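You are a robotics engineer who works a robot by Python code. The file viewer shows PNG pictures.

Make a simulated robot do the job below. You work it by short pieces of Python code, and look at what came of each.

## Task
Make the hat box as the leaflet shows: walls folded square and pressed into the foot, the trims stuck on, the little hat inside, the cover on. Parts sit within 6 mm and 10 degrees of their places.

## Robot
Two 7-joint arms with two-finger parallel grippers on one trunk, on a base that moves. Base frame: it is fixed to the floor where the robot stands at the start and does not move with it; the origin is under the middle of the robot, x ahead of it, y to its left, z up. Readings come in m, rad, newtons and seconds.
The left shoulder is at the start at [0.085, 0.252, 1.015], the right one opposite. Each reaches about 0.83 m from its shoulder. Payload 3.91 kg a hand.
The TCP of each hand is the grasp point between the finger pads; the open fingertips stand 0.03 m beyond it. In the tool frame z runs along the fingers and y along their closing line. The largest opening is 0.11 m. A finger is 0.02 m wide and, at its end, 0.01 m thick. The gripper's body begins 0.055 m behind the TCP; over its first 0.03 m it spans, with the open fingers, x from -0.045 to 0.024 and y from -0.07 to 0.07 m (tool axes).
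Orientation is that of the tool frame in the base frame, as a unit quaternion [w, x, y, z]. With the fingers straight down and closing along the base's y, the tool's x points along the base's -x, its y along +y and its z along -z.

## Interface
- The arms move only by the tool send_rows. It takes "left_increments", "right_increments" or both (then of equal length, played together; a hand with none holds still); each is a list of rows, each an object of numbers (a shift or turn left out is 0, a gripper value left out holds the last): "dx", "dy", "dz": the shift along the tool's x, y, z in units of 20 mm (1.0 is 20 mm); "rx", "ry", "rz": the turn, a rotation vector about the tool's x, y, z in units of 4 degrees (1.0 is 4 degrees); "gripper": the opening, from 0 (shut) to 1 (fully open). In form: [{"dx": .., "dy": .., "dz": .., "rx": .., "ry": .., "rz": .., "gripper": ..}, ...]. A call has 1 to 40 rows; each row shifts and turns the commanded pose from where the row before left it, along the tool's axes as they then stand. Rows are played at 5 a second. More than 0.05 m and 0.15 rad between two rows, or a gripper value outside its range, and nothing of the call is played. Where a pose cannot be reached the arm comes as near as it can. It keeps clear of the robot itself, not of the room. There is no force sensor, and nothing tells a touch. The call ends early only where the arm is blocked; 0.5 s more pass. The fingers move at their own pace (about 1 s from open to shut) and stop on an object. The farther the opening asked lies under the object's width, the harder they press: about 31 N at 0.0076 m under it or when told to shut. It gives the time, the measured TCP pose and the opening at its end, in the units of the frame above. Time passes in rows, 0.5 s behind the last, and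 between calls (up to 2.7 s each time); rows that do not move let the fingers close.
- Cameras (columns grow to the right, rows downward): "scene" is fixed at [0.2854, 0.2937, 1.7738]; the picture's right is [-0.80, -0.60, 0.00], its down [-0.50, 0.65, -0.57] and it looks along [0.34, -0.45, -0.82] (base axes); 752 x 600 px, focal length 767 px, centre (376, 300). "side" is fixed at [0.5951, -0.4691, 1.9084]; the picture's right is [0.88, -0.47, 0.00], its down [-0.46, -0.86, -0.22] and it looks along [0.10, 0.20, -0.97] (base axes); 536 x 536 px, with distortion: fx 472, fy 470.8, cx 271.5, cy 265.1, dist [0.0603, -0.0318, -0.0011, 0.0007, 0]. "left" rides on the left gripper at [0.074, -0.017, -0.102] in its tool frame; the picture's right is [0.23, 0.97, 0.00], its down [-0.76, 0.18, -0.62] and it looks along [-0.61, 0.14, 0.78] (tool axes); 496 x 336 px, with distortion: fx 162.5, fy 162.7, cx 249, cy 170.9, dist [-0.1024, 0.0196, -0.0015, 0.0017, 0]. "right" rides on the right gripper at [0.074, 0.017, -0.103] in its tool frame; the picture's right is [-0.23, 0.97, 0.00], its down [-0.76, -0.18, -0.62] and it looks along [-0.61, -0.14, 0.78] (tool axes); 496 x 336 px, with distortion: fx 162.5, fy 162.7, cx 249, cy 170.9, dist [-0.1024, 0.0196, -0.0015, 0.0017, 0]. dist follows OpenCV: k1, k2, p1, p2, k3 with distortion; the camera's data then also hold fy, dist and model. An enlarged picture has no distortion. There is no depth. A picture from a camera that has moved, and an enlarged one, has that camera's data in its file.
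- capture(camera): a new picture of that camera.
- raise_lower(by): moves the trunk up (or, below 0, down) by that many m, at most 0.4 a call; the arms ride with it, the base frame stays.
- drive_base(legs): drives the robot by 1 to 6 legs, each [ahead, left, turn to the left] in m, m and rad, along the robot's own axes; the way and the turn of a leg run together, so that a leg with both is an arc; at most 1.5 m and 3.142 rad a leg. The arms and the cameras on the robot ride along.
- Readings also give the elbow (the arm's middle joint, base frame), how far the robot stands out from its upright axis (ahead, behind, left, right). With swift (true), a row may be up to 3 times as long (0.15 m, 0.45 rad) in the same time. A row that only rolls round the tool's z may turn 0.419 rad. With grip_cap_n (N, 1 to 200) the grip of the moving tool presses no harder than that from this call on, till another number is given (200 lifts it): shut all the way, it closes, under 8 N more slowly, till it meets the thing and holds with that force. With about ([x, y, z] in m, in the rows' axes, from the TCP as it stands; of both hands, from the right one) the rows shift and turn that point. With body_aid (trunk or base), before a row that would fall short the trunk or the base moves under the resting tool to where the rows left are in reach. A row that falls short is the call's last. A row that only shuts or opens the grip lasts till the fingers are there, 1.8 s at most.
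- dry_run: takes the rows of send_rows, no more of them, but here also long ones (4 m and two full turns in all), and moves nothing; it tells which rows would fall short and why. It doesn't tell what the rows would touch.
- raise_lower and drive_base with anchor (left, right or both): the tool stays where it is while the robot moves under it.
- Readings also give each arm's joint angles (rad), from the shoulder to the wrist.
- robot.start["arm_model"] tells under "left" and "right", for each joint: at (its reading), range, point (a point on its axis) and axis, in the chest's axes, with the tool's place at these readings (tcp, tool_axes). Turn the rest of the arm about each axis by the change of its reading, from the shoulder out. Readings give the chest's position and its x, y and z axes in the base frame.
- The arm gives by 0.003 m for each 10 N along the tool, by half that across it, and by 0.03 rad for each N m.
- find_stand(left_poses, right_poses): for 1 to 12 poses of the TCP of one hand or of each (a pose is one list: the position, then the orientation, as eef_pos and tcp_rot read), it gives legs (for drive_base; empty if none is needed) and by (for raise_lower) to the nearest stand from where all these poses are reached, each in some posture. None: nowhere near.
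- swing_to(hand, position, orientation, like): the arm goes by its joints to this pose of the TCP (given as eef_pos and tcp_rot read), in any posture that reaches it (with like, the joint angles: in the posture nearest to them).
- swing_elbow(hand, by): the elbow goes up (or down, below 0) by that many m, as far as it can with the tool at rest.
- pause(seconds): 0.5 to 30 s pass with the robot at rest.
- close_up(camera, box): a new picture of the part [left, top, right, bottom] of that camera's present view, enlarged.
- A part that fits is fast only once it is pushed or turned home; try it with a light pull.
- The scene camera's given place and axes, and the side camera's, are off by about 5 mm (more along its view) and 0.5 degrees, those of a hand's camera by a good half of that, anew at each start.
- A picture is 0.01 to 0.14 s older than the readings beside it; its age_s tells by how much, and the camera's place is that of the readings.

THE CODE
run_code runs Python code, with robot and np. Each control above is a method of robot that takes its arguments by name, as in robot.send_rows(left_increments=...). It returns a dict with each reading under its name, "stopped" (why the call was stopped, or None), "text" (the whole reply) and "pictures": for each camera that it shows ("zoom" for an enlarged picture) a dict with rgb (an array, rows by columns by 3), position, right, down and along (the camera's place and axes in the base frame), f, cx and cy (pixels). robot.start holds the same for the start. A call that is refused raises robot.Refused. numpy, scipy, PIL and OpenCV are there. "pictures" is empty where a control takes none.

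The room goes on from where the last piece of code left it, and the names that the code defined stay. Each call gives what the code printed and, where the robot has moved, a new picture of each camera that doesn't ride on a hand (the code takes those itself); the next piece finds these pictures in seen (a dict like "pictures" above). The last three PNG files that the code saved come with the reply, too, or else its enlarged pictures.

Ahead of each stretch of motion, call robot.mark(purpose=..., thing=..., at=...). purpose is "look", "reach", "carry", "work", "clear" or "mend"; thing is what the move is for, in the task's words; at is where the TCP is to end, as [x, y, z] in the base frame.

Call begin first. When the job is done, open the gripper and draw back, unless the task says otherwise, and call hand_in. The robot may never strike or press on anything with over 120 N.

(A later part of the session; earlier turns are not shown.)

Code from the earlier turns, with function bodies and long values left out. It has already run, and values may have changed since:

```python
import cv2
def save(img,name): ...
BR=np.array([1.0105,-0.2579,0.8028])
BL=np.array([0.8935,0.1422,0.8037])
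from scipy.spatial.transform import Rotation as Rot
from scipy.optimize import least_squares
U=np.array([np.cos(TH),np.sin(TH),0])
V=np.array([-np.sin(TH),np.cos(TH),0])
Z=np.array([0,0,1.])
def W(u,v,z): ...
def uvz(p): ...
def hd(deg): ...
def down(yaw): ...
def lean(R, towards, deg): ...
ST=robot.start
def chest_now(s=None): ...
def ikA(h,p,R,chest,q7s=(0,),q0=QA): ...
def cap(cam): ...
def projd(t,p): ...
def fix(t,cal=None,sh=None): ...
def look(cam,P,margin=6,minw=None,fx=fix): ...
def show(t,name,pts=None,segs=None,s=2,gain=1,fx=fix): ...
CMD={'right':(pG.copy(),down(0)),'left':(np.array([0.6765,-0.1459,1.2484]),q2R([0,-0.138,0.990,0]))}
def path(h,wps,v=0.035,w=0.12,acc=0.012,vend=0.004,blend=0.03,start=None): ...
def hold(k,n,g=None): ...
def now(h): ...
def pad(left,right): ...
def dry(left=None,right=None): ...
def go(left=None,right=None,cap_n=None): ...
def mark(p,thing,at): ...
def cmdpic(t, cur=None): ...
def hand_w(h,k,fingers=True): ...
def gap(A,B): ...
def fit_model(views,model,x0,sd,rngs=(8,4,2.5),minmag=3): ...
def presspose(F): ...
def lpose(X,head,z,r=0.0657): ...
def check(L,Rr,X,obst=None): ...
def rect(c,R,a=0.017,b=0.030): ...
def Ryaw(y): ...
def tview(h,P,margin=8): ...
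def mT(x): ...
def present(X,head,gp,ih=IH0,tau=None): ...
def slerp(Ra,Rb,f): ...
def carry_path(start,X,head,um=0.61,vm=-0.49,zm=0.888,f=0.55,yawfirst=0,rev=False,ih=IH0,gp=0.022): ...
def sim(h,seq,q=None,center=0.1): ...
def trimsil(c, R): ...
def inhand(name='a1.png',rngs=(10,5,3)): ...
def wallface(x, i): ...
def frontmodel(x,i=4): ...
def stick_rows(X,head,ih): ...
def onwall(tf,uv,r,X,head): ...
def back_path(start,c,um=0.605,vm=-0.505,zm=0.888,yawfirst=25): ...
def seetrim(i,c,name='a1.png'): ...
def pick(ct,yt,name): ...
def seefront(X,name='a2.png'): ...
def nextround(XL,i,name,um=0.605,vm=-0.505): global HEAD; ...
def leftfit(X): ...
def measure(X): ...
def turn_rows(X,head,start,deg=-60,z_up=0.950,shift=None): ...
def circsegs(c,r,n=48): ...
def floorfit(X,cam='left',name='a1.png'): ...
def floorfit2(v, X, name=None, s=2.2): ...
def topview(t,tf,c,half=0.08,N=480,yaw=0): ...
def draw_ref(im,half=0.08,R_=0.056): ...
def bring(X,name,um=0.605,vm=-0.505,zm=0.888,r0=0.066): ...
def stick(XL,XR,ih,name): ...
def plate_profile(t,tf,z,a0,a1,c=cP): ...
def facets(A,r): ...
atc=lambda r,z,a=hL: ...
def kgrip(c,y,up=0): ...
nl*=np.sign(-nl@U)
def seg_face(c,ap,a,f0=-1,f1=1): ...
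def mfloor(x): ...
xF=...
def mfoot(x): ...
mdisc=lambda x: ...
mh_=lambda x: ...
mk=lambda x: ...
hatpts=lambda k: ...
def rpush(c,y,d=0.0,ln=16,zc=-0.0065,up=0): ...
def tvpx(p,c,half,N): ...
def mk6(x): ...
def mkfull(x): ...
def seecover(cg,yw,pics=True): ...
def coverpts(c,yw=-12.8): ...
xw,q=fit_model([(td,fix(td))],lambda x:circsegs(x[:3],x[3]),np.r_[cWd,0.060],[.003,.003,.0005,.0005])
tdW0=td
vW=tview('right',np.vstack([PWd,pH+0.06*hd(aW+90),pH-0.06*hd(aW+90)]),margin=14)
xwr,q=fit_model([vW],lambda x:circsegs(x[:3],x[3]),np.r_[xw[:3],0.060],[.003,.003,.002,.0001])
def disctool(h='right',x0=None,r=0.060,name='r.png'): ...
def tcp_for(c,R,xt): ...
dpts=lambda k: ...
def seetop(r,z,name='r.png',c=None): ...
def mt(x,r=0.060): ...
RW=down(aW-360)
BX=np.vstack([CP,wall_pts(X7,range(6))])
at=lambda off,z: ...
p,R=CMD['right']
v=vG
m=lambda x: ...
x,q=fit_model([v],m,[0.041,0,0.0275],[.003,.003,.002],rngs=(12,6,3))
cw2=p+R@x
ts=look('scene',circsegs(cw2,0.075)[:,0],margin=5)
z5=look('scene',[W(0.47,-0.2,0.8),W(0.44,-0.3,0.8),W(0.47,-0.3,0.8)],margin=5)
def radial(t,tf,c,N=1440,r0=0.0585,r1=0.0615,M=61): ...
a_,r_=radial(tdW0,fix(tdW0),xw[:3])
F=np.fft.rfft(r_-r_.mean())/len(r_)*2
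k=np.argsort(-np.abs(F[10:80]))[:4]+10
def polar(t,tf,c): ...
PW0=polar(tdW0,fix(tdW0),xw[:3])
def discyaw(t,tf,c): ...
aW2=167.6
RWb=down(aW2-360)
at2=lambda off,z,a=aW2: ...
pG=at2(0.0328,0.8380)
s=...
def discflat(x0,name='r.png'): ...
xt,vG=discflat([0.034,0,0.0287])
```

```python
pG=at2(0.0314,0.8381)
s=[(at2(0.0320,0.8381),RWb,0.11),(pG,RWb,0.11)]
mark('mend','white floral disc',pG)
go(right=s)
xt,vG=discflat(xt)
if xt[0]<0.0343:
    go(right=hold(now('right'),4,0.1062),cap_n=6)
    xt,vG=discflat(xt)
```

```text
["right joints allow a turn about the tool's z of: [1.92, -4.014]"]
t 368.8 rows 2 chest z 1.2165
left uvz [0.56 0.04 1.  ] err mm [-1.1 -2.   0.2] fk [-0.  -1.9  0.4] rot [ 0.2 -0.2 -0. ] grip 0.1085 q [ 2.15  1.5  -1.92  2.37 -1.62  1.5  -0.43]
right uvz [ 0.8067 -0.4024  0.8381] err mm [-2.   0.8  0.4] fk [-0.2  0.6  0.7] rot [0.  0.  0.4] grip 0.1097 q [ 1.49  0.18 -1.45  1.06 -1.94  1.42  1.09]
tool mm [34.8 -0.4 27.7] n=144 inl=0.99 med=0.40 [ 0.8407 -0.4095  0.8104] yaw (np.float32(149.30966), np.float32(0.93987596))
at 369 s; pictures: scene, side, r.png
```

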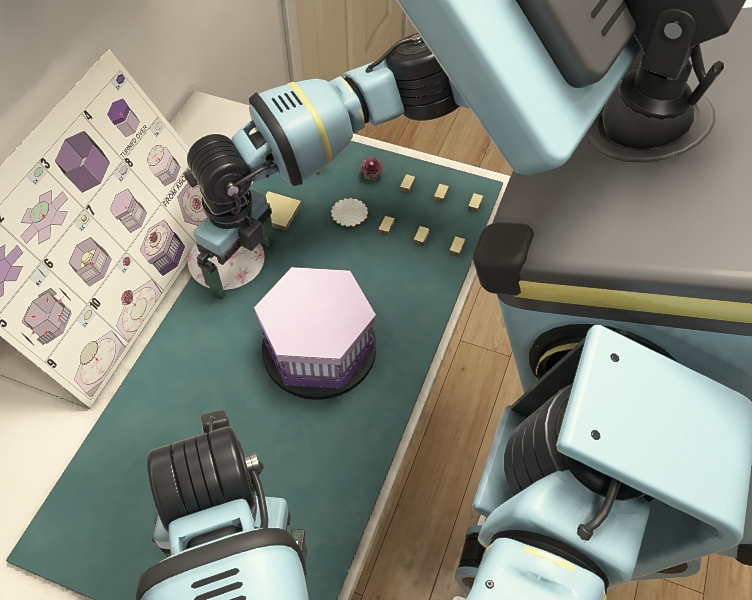

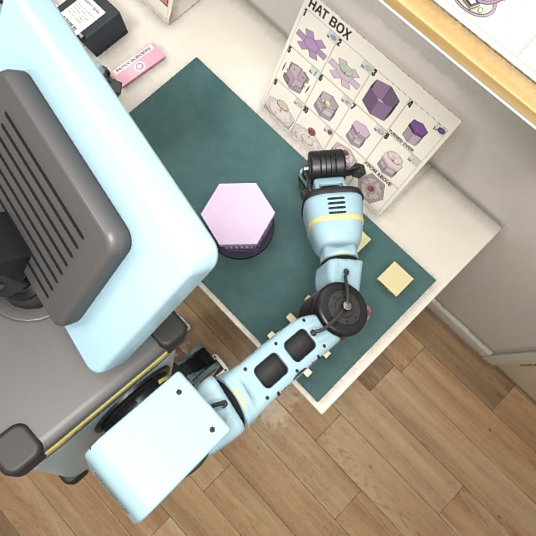

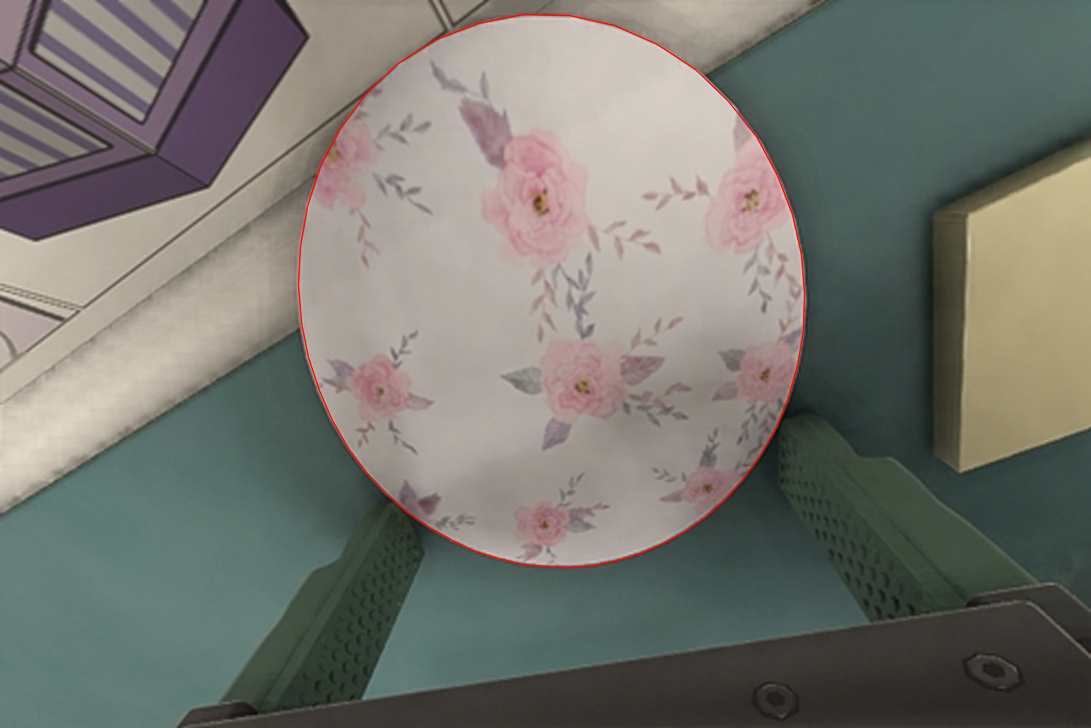

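```python
x5,vG=disctool(x0=xt)
p,R=CMD['right']; c=p+R@x5[:3]
ts=look('scene',circsegs(c,0.075)[:,0],margin=5); show(ts,'sc.png',s=1.5,gain=1.1)
z3=look('right',[c+0.06*hd(0)+0.02*e for e in (V,-V,Z*.3,-Z*.3)],margin=4,fx=cmdpic); show(z3,'rim.png',s=2,gain=1.2)
```

```text
in tool mm [34.2  0.  27.3] tilt [0.7 1.7] n=144 inl=1.00 med=0.10 world [ 0.8401 -0.4098  0.8108]
at 369 s; pictures: r.png, sc.png, rim.png
```

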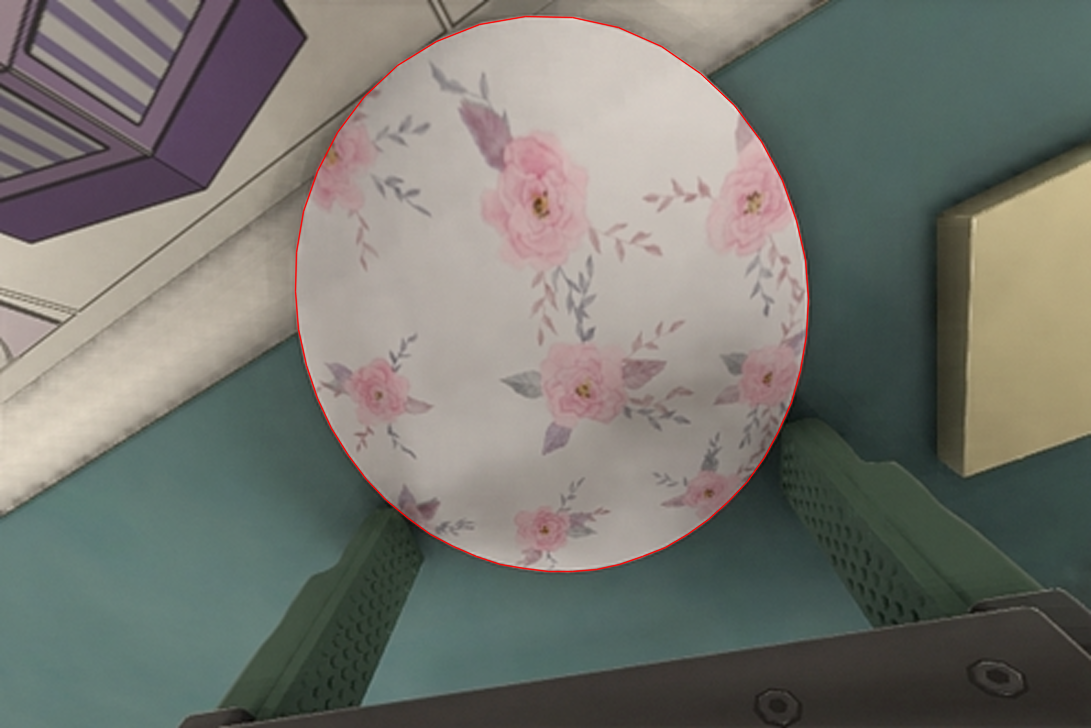

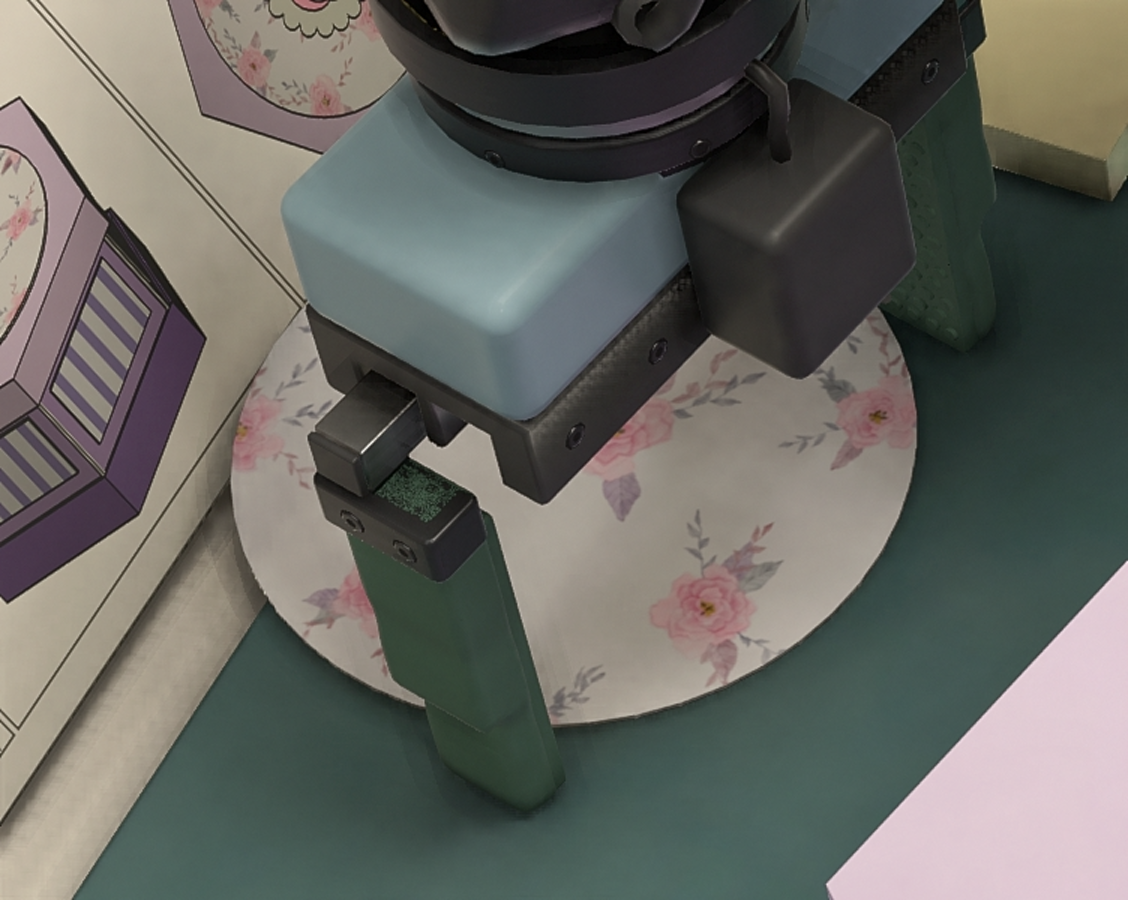

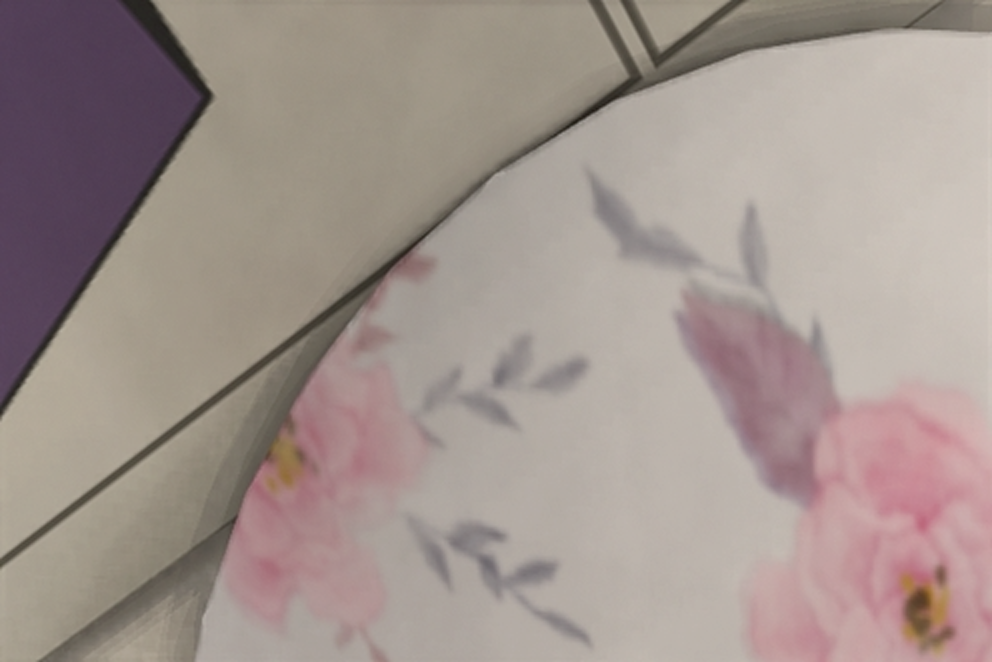

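```python
mark('mend','white floral disc',pG)
go(right=hold(now('right'),4,0.1062),cap_n=6)
x5,vG=disctool(x0=x5[:3])
p,R=CMD['right']; print(discyaw(vG[0],vG[1],p+R@x5[:3]))
```

```text
["right joints allow a turn about the tool's z of: [1.92, -4.014]"]
t 370.3 rows 4 chest z 1.2166
left uvz [0.56 0.04 1.  ] err mm [-1.1 -2.   0.2] fk [-0.1 -1.9  0.5] rot [ 0.2 -0.2 -0. ] grip 0.1085 q [ 2.15  1.5  -1.92  2.37 -1.62  1.5  -0.43]
right uvz [ 0.8067 -0.4024  0.8381] err mm [-0.1 -0.6 -0.4] fk [-0.3  0.1  1.3] rot [0.  0.  0.4] grip 0.1064 q [ 1.49  0.18 -1.44  1.06 -1.94  1.42  1.08]
in tool mm [32.3 -0.  26.7] tilt [-0.6 15.3] n=92 inl=0.83 med=0.22 world [ 0.8383 -0.4093  0.8114]
(np.float32(-37.181915), np.float32(0.2106493))
at 370 s; pictures: scene, side, r.png
```

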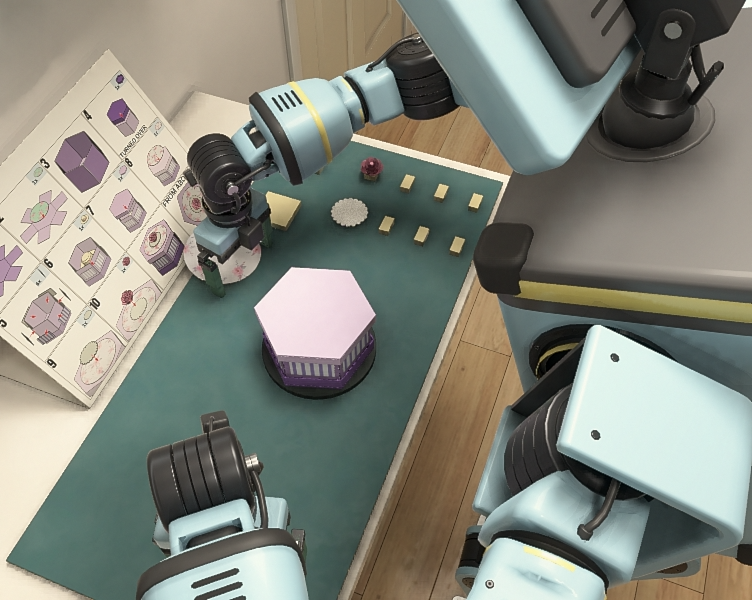

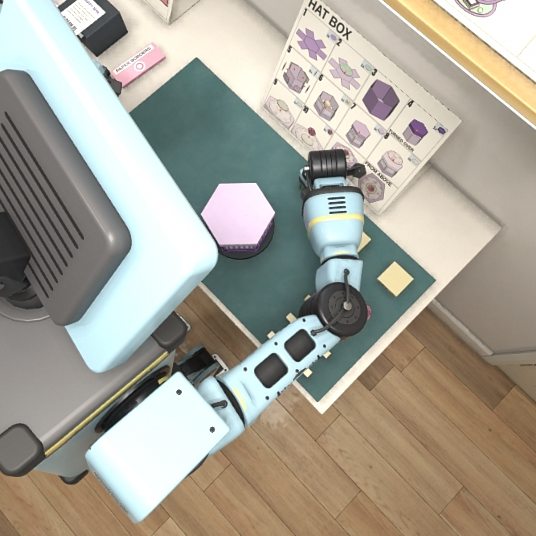

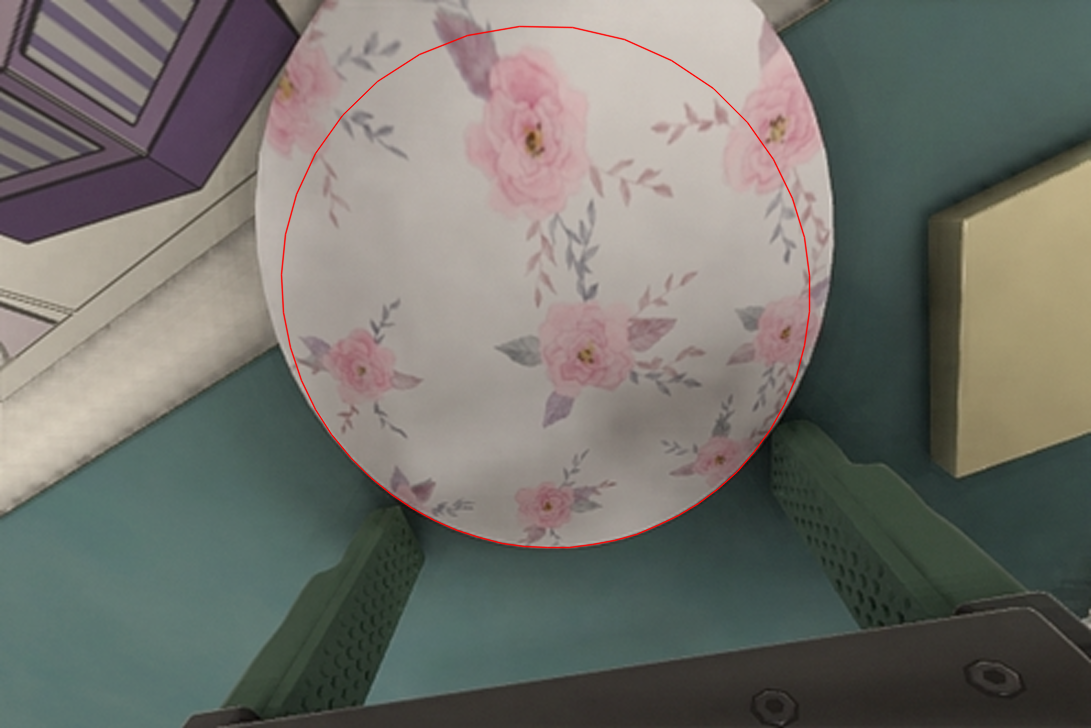

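```python
p,R=CMD['right']
def mdisc(x,r=0.06):
    Rt=Rot.from_rotvec(np.radians(x[3])*U+np.radians(x[4])*V).as_matrix()
    return x[:3]+circsegs(np.zeros(3),r)@Rt.T
t=cap('right'); v=(t,cmdpic(t)); v=tview('right',circsegs(W(0.847,-0.411,0.816),0.075)[:,0],margin=8)
best=None
for tl_ in (-4,-6,-8,-10):
    x0=np.r_[W(0.846,-0.411,0.8098+0.06*np.sin(np.radians(-tl_))),0,tl_]
    x,q=fit_model([v],mdisc,x0,[.003,.003,.003,2,3],rngs=(20,10,5,2.5)); print(uvz(x[:3]),x[3:].round(1),q)
xD=x
show(v[0],'r.png',segs=list(mdisc(xD)),fx=lambda _:v[1],s=2.2,gain=1.2)
print('tool',(R.T@(xD[:3]-p)*1000).round(1), 'z range',mdisc(xD)[:,0,2].min(),mdisc(xD)[:,0,2].max(),'to leaflet',((mdisc(xD)[:,0]-BL)@nl).min())
ts=look('scene',circsegs(xD[:3],0.075)[:,0],margin=5); show(ts,'sc.png',s=1.5,gain=1.1)
```

```text
[ 0.8479 -0.4148  0.8165] [ 0.3 -7.8] n=115 inl=0.99 med=0.06
[ 0.8479 -0.4148  0.8165] [ 0.4 -7.8] n=115 inl=0.99 med=0.07
[ 0.8479 -0.4148  0.8165] [ 0.4 -7.9] n=115 inl=0.99 med=0.10
[ 0.8479 -0.4148  0.8165] [ 0.4 -7.9] n=115 inl=0.99 med=0.10
tool [42.9  3.3 21.6] z range 0.8082652604716004 0.8247453414834162 to leaflet 0.004334613599907016
at 370 s; pictures: r.png, sc.png
```

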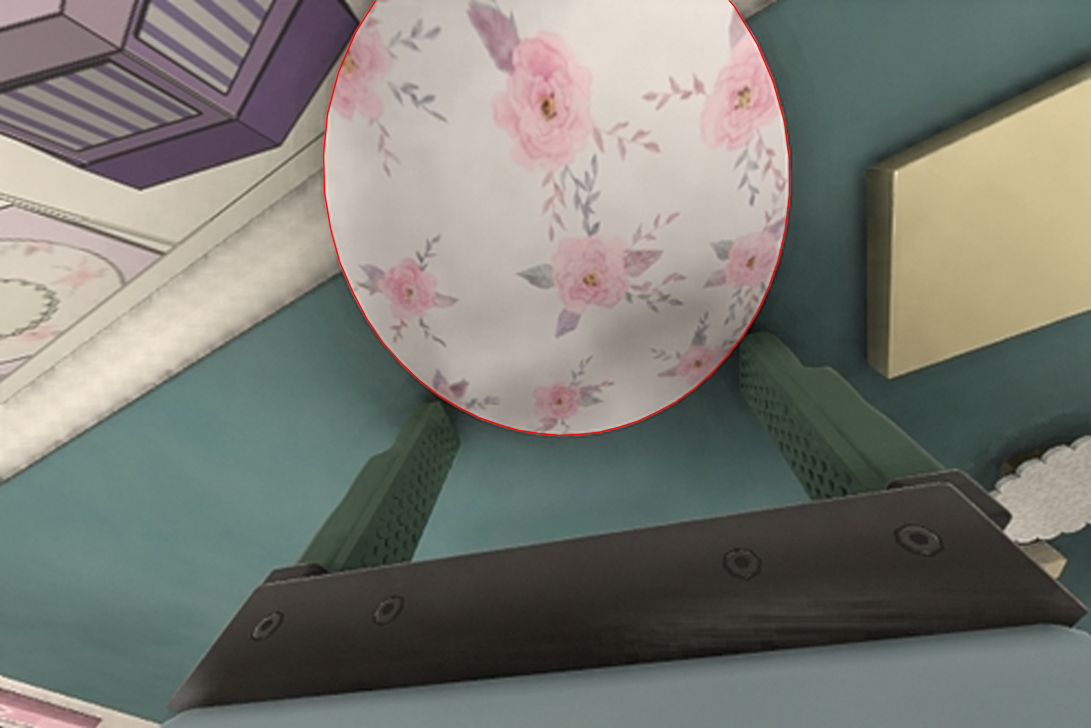

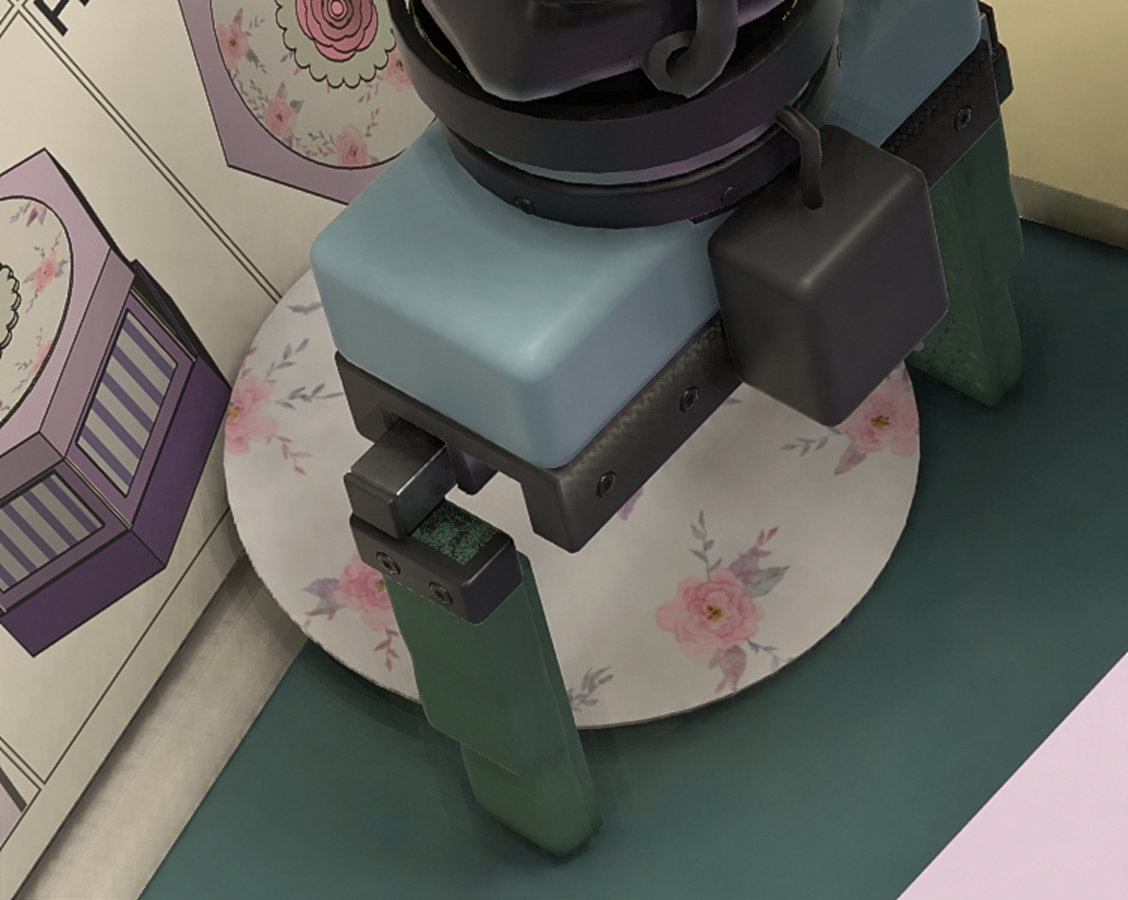

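```python
def vblock(c,a,w,d=0.0,z=None,r=0.06):
    """right hand, camera over the disc, both pad edges on the rim (d: gap)"""
    p=c+(np.sqrt(r*r-w*w/4)+0.0097+d)*hd(a); return np.r_[p[:2],z],down(a),w
def backface(c,a,w,d=0.0,z=None,r=0.06,roll=0.7):
    """left hand, back of the inner finger on the rim; z is that tip's height + 0.03"""
    R=lean(down(a+90),a+180,roll); sg=-np.sign(R[:,1]@hd(a))
    tip=np.r_[(c+(r+d)*hd(a))[:2],z-0.03]
    return tip-R@np.array([0,sg*(w/2+0.010),0.03]),R,w
RIS=np.array([W(u,v,z) for u in np.linspace(.776,.836,21) for v in np.linspace(-.557,-.497,21) for z in (.809,.813,.817,.821)])
PLT=np.vstack([circsegs(np.r_[xF[:2],z],0.095,120)[:,0] for z in (.81,.815,.82)])
for cc in (W(0.848,-0.415,0.81),W(0.836,-0.413,0.81)):
  for a,wr,wl in ((-75,0.04,0.11),(-70,0.04,0.11),(-65,0.04,0.11),(-70,0.03,0.10)):
    kr=vblock(cc,a,wr,0.004,0.8385); kl=backface(cc,a+180,wl,0.004,0.8385); kr1=vblock(cc,a,wr,-0.002,0.8385); kl1=backface(cc,a+180,wl,-0.002,0.8385)
    A,B=hand_w('left',kl),hand_w('right',kr)
    print(a,wr,wl,'hands',gap(hand_w('left',kl1),hand_w('right',kr1)),'R-riser',gap(B,RIS),'R-leaf',round(((B-BL)@nl).min()*1000),'L-leaf',round(((A-BL)@nl).min()*1000),'L-box',gap(A,np.vstack([BX,PLT])),
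      'ik',round(ikA('left',kl[0],kl[1],chest_now(),(-1,0,1))[0],2),round(ikA('right',kr[0],kr[1],chest_now(),(-1,0,1))[0],2))
```

```text
-75 0.04 0.11 hands 24 R-riser 3 R-leaf 5 L-leaf 53 L-box 50 ik 0.48 0.59
-70 0.04 0.11 hands 24 R-riser 6 R-leaf 0 L-leaf 59 L-box 38 ik 0.5 0.55
-65 0.04 0.11 hands 24 R-riser 10 R-leaf -5 L-leaf 64 L-box 29 ik 0.52 0.51
-70 0.03 0.1 hands 20 R-riser 9 R-leaf 4 L-leaf 59 L-box 40 ik 0.48 0.55
-75 0.04 0.11 hands 24 R-riser 2 R-leaf 16 L-leaf 63 L-box 38 ik 0.52 0.63
-70 0.04 0.11 hands 24 R-riser 2 R-leaf 11 L-leaf 69 L-box 26 ik 0.54 0.6
-65 0.04 0.11 hands 24 R-riser 6 R-leaf 6 L-leaf 74 L-box 17 ik 0.55 0.57
-70 0.03 0.1 hands 20 R-riser 4 R-leaf 14 L-leaf 69 L-box 28 ik 0.52 0.61
at 370 s; pictures: none, as the robot has not moved
```

```python
cg=W(0.843,-0.414,0.81); aR=-74
kr=vblock(cg,aR,0.02,0.006,0.866); kl=backface(cg,aR+180,0.11,0.012,0.868)
k0=now('right'); kl0=now('left')
sR=path('right',[(k0[0]+0.008*hd(168)+0.012*Z,k0[1],0.11),(k0[0]+0.008*hd(168)+0.045*Z,k0[1],0.11),(W(0.835,-0.46,0.895),down(-125),0.06),(kr[0]+0.018*Z,kr[1],0.02),kr],v=0.03,w=0.14,acc=0.007,vend=0.003,blend=0.012)
sL=path('left',[(W(0.70,-0.08,0.99),down(150)),(kl[0]+0.075*Z+0.06*hd(80),slerp(down(150),kl[1],.85)),(kl[0]+0.025*Z+0.005*hd(106),kl[1],0.11),kl],v=0.024,acc=0.005,vend=0.003,blend=0.03)
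S_,n=pad(sL,sR); print(n,len(sL),len(sR))
DP=np.vstack([xD[:3]+f*(mdisc(xD)[:,0]-xD[:3]) for f in np.linspace(0.1,1,15)])
HL=[hand_w('left',x) for x in S_['left']]; HR=[hand_w('right',x) for x in S_['right']]
print('hands',[gap(a,b) for a,b in zip(HL,HR)])
print('L-box',[gap(a,BX) for a in HL]); print('R-box',[gap(a,BX) for a in HR])
print('L-leaf',[round(((a-BL)@nl).min()*1000) for a in HL]); print('R-leaf',[round(((a-BL)@nl).min()*1000) for a in HR])
print('R-disc',[gap(a,DP) for a in HR]); print('R-riser',[gap(a,RIS) for a in HR])
dry(sL,sR)
```

```text
26 26 22
hands [343, 334, 324, 312, 301, 289, 279, 271, 264, 260, 256, 237, 220, 205, 172, 142, 115, 95, 80, 67, 55, 47, 43, 45, 49, 48]
L-box [265, 262, 256, 248, 231, 206, 181, 157, 135, 117, 103, 91, 83, 78, 75, 72, 76, 88, 95, 92, 79, 68, 59, 52, 48, 46]
R-box [66, 62, 61, 67, 71, 76, 82, 82, 84, 88, 96, 106, 114, 116, 119, 125, 132, 139, 146, 150, 150, 149, 149, 149, 149, 149]
L-leaf [317, 313, 307, 298, 286, 273, 259, 246, 233, 220, 209, 197, 181, 166, 151, 137, 124, 109, 100, 95, 92, 89, 86, 81, 78, 75]
R-leaf [63, 70, 79, 87, 84, 80, 74, 69, 67, 65, 60, 56, 52, 49, 46, 45, 44, 41, 40, 38, 33, 29, 29, 29, 29, 29]
R-disc [4, 11, 22, 38, 41, 43, 43, 43, 43, 43, 44, 45, 45, 42, 40, 38, 37, 36, 35, 32, 24, 16, 16, 16, 16, 16]
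R-riser [25, 28, 33, 42, 43, 42, 41, 41, 41, 42, 45, 47, 49, 50, 46, 41, 38, 35, 34, 33, 25, 18, 18, 18, 18, 18]
every row is in reach
at 370 s; pictures: scene, side
```

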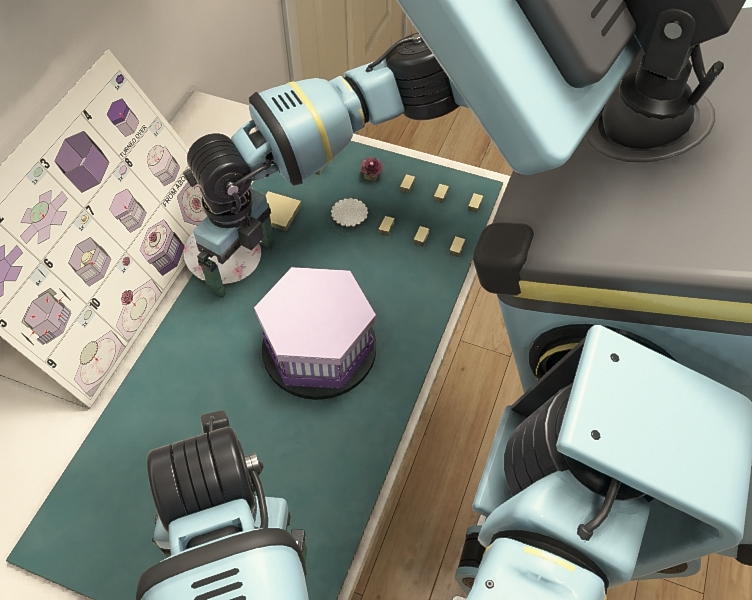

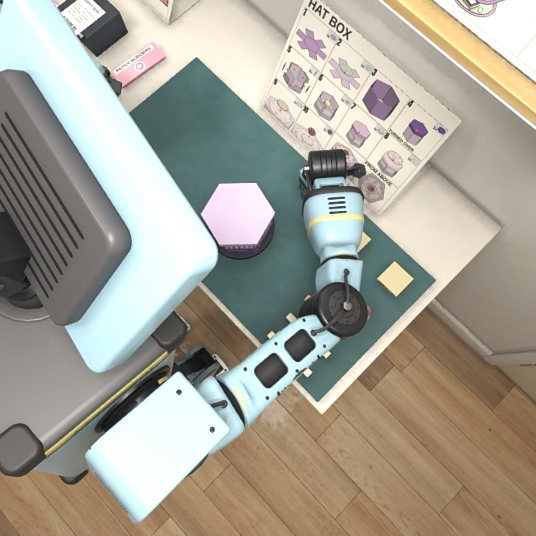

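```python
mark('mend','white floral disc',kr[0])
go(sL,sR,cap_n=22)
def fitdisc(h,c,tilts=(0,-4,-8),name=None):
    v=tview(h,circsegs(c,0.08)[:,0],margin=8); out=[]
    for tl_ in tilts:
        x0=np.r_[c[:2]+(-tl_*0.0012-0.005)*U[:2]*(len(tilts)>1),c[2]+0.06*np.sin(np.radians(-tl_)),0,tl_]
        x,q=fit_model([v],mdisc,x0,[.004,.004,.003,1.5,2],rngs=(20,10,5,2.5)); n=int(q.split()[0][2:]); inl=float(q.split()[1][4:]); out.append((n*inl,x,q))
    _,x,q=max(out,key=lambda o:o[0]); print(h,uvz(x[:3]),x[3:].round(1),q)
    show(v[0],name or h[0]+'.png',segs=list(mdisc(x)),fx=lambda _:v[1],s=2.0,gain=1.3); return x,v
xR,vR=fitdisc('right',W(0.843,-0.414,0.8095)); xL,vL=fitdisc('left',W(0.843,-0.414,0.8095))
print(discyaw(vR[0],vR[1],xR[:3]))
```

```text
["left joints allow a turn about the tool's z of: [4.189, -1.745]", "right joints allow a turn about the tool's z of: [4.189, -1.745]"]
t 375.9 rows 26 chest z 1.2139
left uvz [ 0.8053 -0.2827  0.8688] err mm [ 0.  -1.4 -1.4] fk [-0.8 -0.3 -3.1] rot [ 0.5  0.2 -0.2] grip 0.1085 q [ 1.77  0.13 -1.89  1.07 -1.52  1.24  1.24]
right uvz [ 0.8636 -0.486   0.866 ] err mm [-0.8  0.7  0.1] fk [-0.6  0.6 -1.4] rot [ 0.1 -0.2  0. ] grip 0.0204 q [ 1.61  0.25 -1.52  0.86 -1.76  1.38 -1.23]
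right [ 0.8368 -0.4154  0.8098] [-0.4 -0.6] n=94 inl=1.00 med=0.05
left [ 0.8383 -0.414   0.8122] [-0.3 -0.2] n=113 inl=0.91 med=0.10
(np.float32(150.40973), np.float32(0.74701697))
at 376 s; pictures: scene, side, r.png, l.png
```

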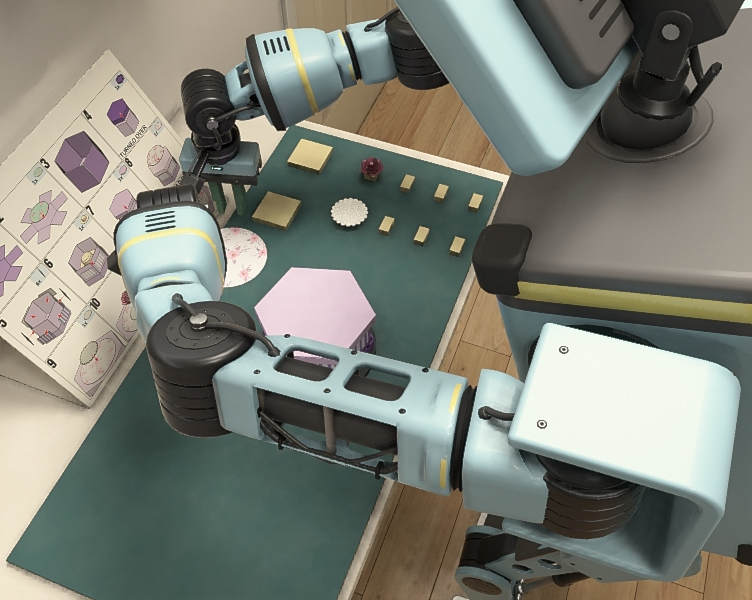

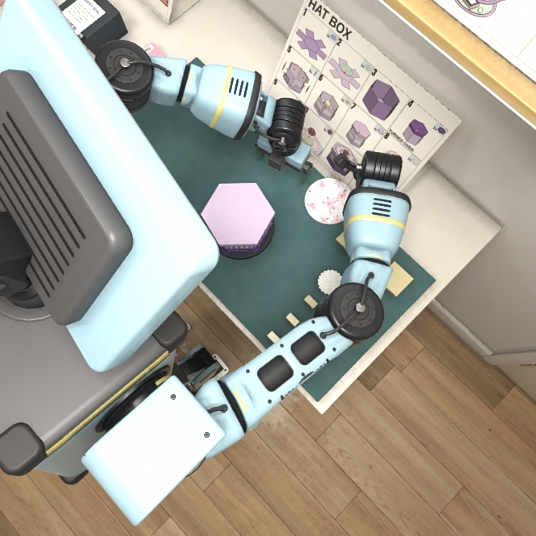

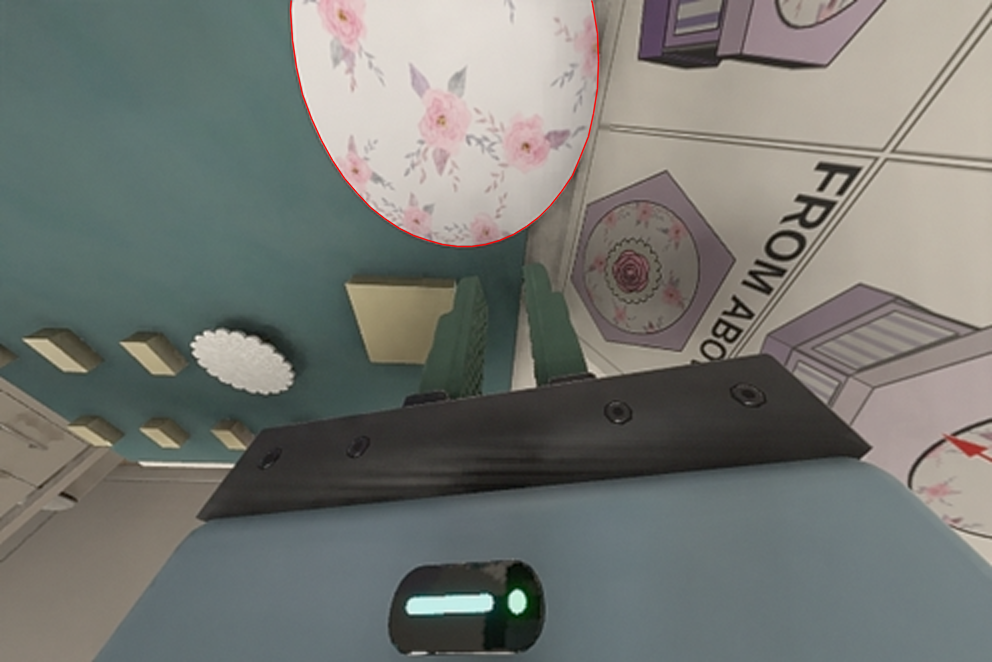

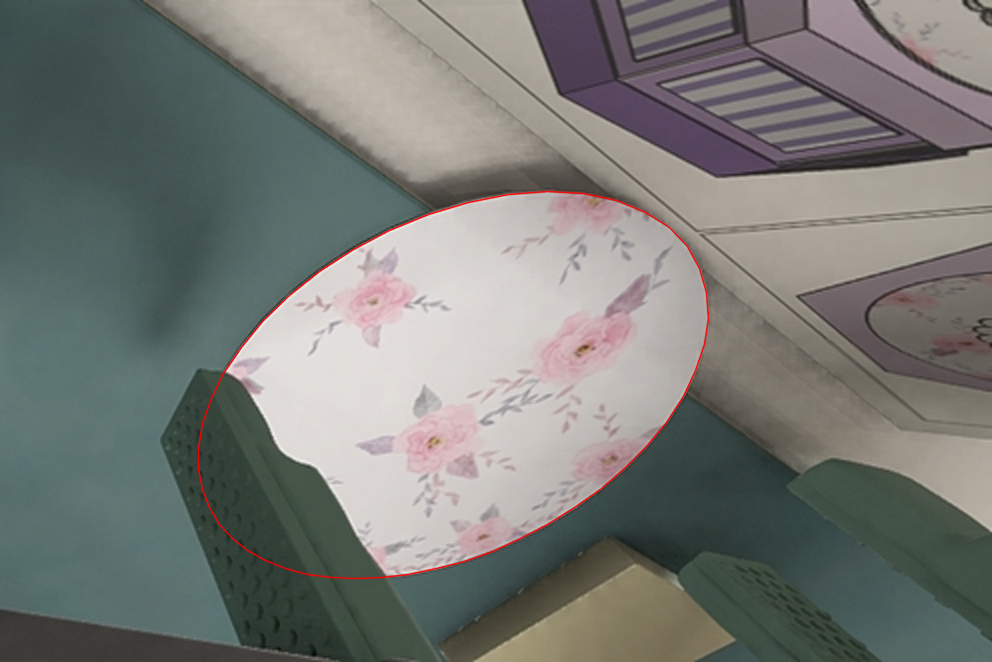

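```python
aR=-72; WL=0.1085
cR=xR[:3].copy(); cL=xL[:3].copy()
zR,zL=0.8385,0.8399
kr=vblock(cR,aR,0.02,0.004,zR); kl=backface(cL,aR+180,WL,0.004,zL); kl=(kl[0],kl[1],0.11)
sR=path('right',[(kr[0]+0.012*Z,kr[1],0.02),kr],v=0.008,acc=0.004,vend=0.001,blend=0.003)
sL=path('left',[(kl[0]+0.012*Z,kl[1],0.11),kl],v=0.008,acc=0.004,vend=0.001,blend=0.003)
S_,n=pad(sL,sR); HL=[hand_w('left',x) for x in S_['left']]; HR=[hand_w('right',x) for x in S_['right']]
print(n,'hands',[gap(a,b) for a,b in zip(HL,HR)],'riser',[gap(a,RIS) for a in HR],'leaf',[round(((a-BL)@nl).min()*1000) for a in HR],'box',[gap(a,BX) for a in HL])
mark('mend','white floral disc',kr[0])
go(sL,sR)
xR,vR=fitdisc('right',np.r_[cR[:2],0.8098],(0,)); xL,vL=fitdisc('left',np.r_[cL[:2],0.8115],(0,))
def tipinfo():
    p,R=CMD['left']; sg=-np.sign(R[:,1]@hd(aR+180)); tip=p+R@np.array([0,sg*(ST['left_grip_width']/2+0.010),0.03])
    Rt=Rot.from_rotvec(np.radians(xL[3])*U+np.radians(xL[4])*V).as_matrix(); d=Rt.T@(tip-xL[:3]); print('left tip: gap',round((np.hypot(*d[:2])-0.06)*1000,1),'below disc top',round(-d[2]*1000,1))
    p,R=CMD['right']; Rt=Rot.from_rotvec(np.radians(xR[3])*U+np.radians(xR[4])*V).as_matrix()
    for sg in(1,-1):
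        d=Rt.T@(p+R@np.array([0.0097,sg*ST['right_grip_width']/2,0.03])-xR[:3]); print('right tip: gap',round((np.hypot(*d[:2])-0.06)*1000,1),'below disc top',round(-d[2]*1000,1))
    return tip
tip=tipinfo()
z3=look('left',[tip+0.015*e for e in (U,-U,V,-V,Z,-Z)],margin=2,fx=cmdpic); z4=look('right',[CMD['right'][0]-0.03*Z+0.02*e for e in (U,-U,V,-V,Z,-Z)],margin=2,fx=cmdpic)
save(np.hstack([show(z3,None,s=1.4,gain=1.5),show(z4,None,s=1.4,gain=1.5)]),'tips.png')
```

```text
6 hands [47, 44, 40, 38, 38, 38] riser [16, 12, 6, 6, 6, 6] leaf [29, 28, 26, 23, 20, 20] box [45, 41, 36, 33, 33, 33]
["left joints allow a turn about the tool's z of: [4.189, -1.745]", "right joints allow a turn about the tool's z of: [4.363, -1.571]"]
t 377.5 rows 6 chest z 1.214
left uvz [ 0.7988 -0.2924  0.8407] err mm [-0.5 -0.7 -0.8] fk [-2.1 -0.1 -2.5] rot [ 0.2  0.4 -0.3] grip 0.1085 q [ 1.72  0.09 -1.91  1.04 -1.54  1.2   1.28]
right uvz [ 0.8593 -0.4847  0.8385] err mm [ 0.7 -0.5  0.2] fk [-0.2  0.2 -1.2] rot [ 0.1 -0.1  0.1] grip 0.0204 q [ 1.57  0.22 -1.53  0.81 -1.78  1.33 -1.28]
right [ 0.8368 -0.4148  0.8097] [-0.4 -0.6] n=90 inl=0.99 med=0.03
left [ 0.838  -0.4093  0.8157] [ 0.8 -0.7] n=119 inl=0.71 med=0.36
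left tip: gap -0.6 below disc top 6.3
right tip: gap 4.6 below disc top 1.9
right tip: gap 4.6 below disc top 1.7
at 378 s; pictures: scene, side, r.png, l.png, tips.png
```

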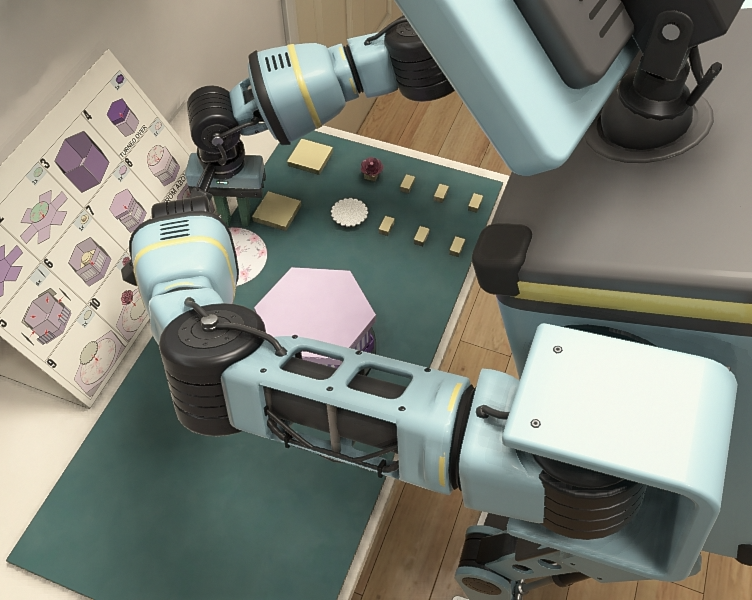

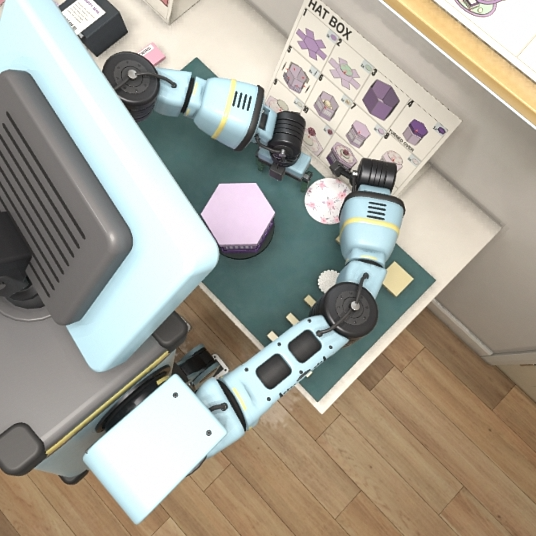

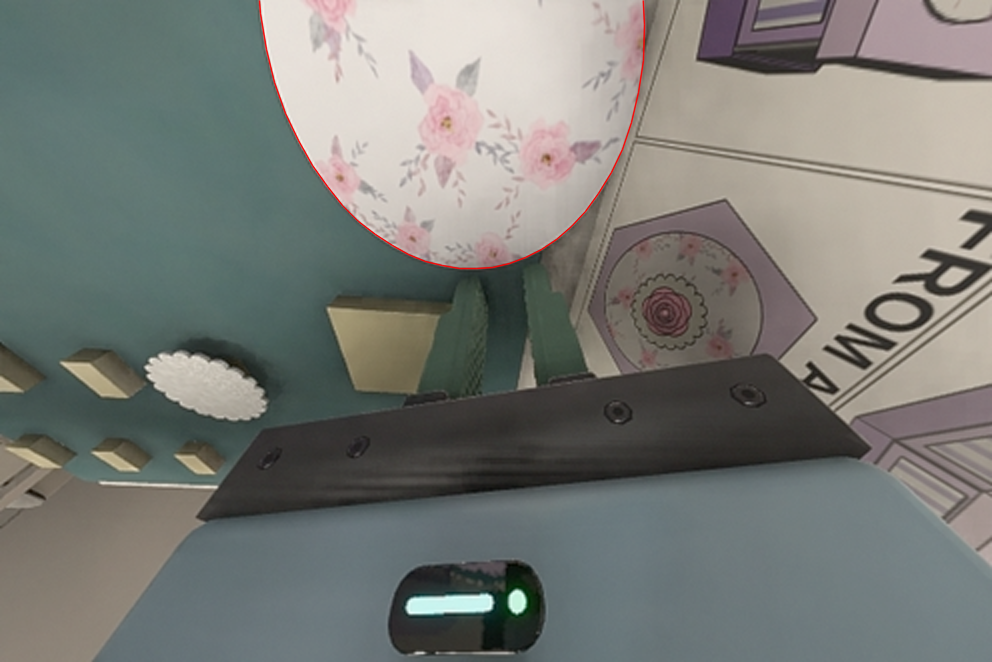

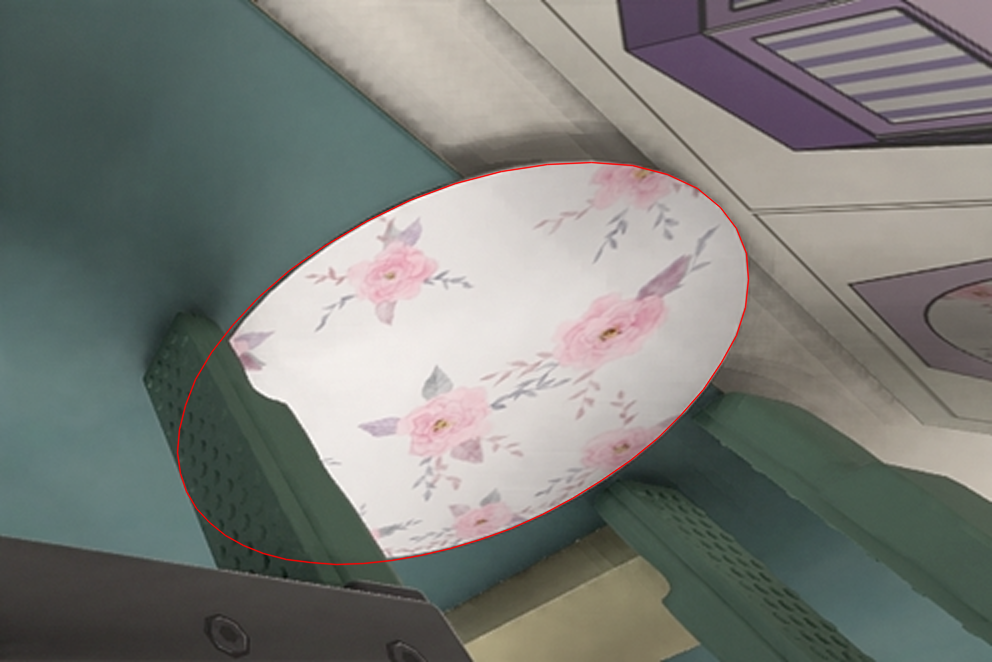

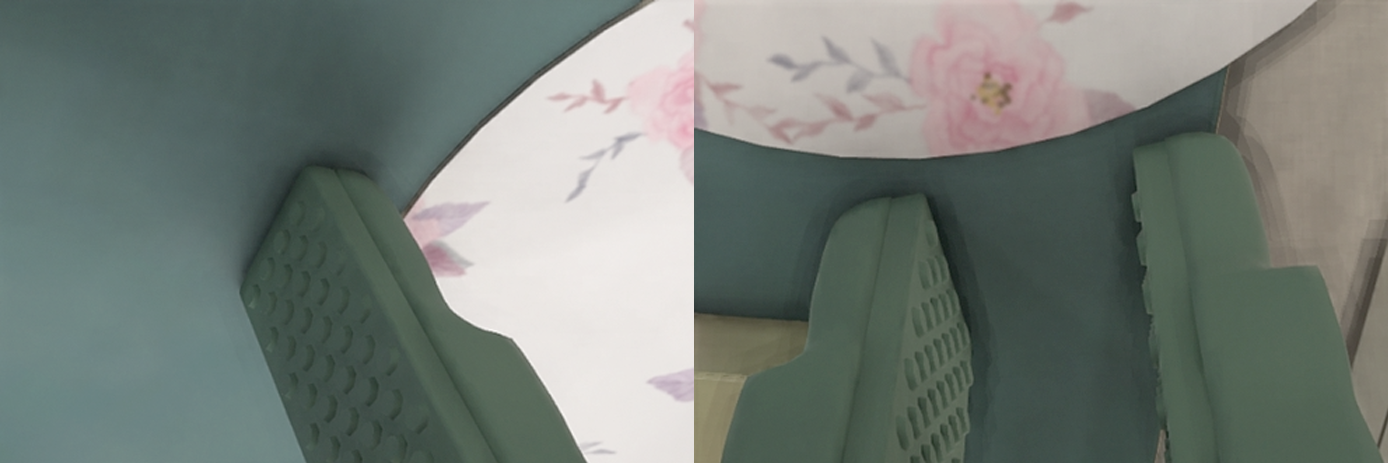

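```python
def brightfit(v,x0,r=0.06,thr=None,sd=(.003,.003,.003,1,1),skip=None):
    t,tf=v; g=np.asarray(t['rgb']).astype(np.float32)[...,0]; x=np.array(x0,float); sd=np.array(sd)
    for rg in (9,4):
        S=mdisc(x,r); P=S.mean(1); A=projd(tf,S[:,0]); B=projd(tf,S[:,1]); C=projd(tf,x[:3][None])[0]; obs=[]
        for a,b in zip(A,B):
            for f in (.2,.5,.8):
                m=a+f*(b-a); n_=np.array([(b-a)[1],-(b-a)[0]]); n_/=np.linalg.norm(n_); n_*=np.sign(n_@(m-C))
                ts_=np.arange(-rg,rg+.01,.25); q=(m+ts_[:,None]*n_).astype(np.float32)
                if q.min()<1 or q[:,0].max()>g.shape[1]-2 or q[:,1].max()>g.shape[0]-2: continue
                pr=cv2.remap(g,q[None,:,0],q[None,:,1],cv2.INTER_LINEAR)[0]
                if pr[0]<pr[-1]+55: continue
                lv=(pr[:4].mean()+pr.min())/2; i=int(np.argmax(pr<lv))
                if i==0: continue
                obs.append(m+(ts_[i-1]+.25*(pr[i-1]-lv)/(pr[i-1]-pr[i]))*n_)
        obs=np.array(obs)
        def res(x):
            Rt=Rot.from_rotvec(np.radians(x[3])*U+np.radians(x[4])*V).as_matrix(); n_=Rt@Z
            d=((obs[:,0]-tf['cx'])/tf['f'])[:,None]*tf['right']+((obs[:,1]-tf['cy'])/tf['f'])[:,None]*tf['down']+tf['along']
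            k=((x[:3]-tf['position'])@n_)/(d@n_); Q=tf['position']+k[:,None]*d
            return np.r_[(np.linalg.norm(Q-x[:3],axis=1)-(r-0.00008))/0.00015*np.linalg.norm(x0[:3]-tf['position'])/np.linalg.norm(x[:3]-tf['position']),(x-x0)/sd]
        s=least_squares(res,x,loss='cauchy',x_scale=sd); x=s.x
    return x,f'n={len(obs)} med={np.median(np.abs(s.fun[:-5]))*.15:.2f}mm'
xL,q=brightfit(vL,np.r_[W(0.8385,-0.414,0.8115),-0.3,-0.2]); print(uvz(xL[:3]),xL[3:].round(1),q)
x_,q=brightfit(vR,xR); print(uvz(x_[:3]),x_[3:].round(1),q)
show(vL[0],'l.png',segs=list(mdisc(xL)),fx=lambda _:vL[1],s=2.0,gain=1.3); tipinfo()
```

```text
[ 0.8392 -0.4145  0.8115] [-0.4 -0.2] n=85 med=0.04mm
[ 0.8371 -0.4144  0.8097] [-1.1 -0. ] n=74 med=0.04mm
left tip: gap 4.8 below disc top 1.1
right tip: gap 4.6 below disc top 1.9
right tip: gap 4.6 below disc top 1.7
at 378 s; pictures: l.png
```

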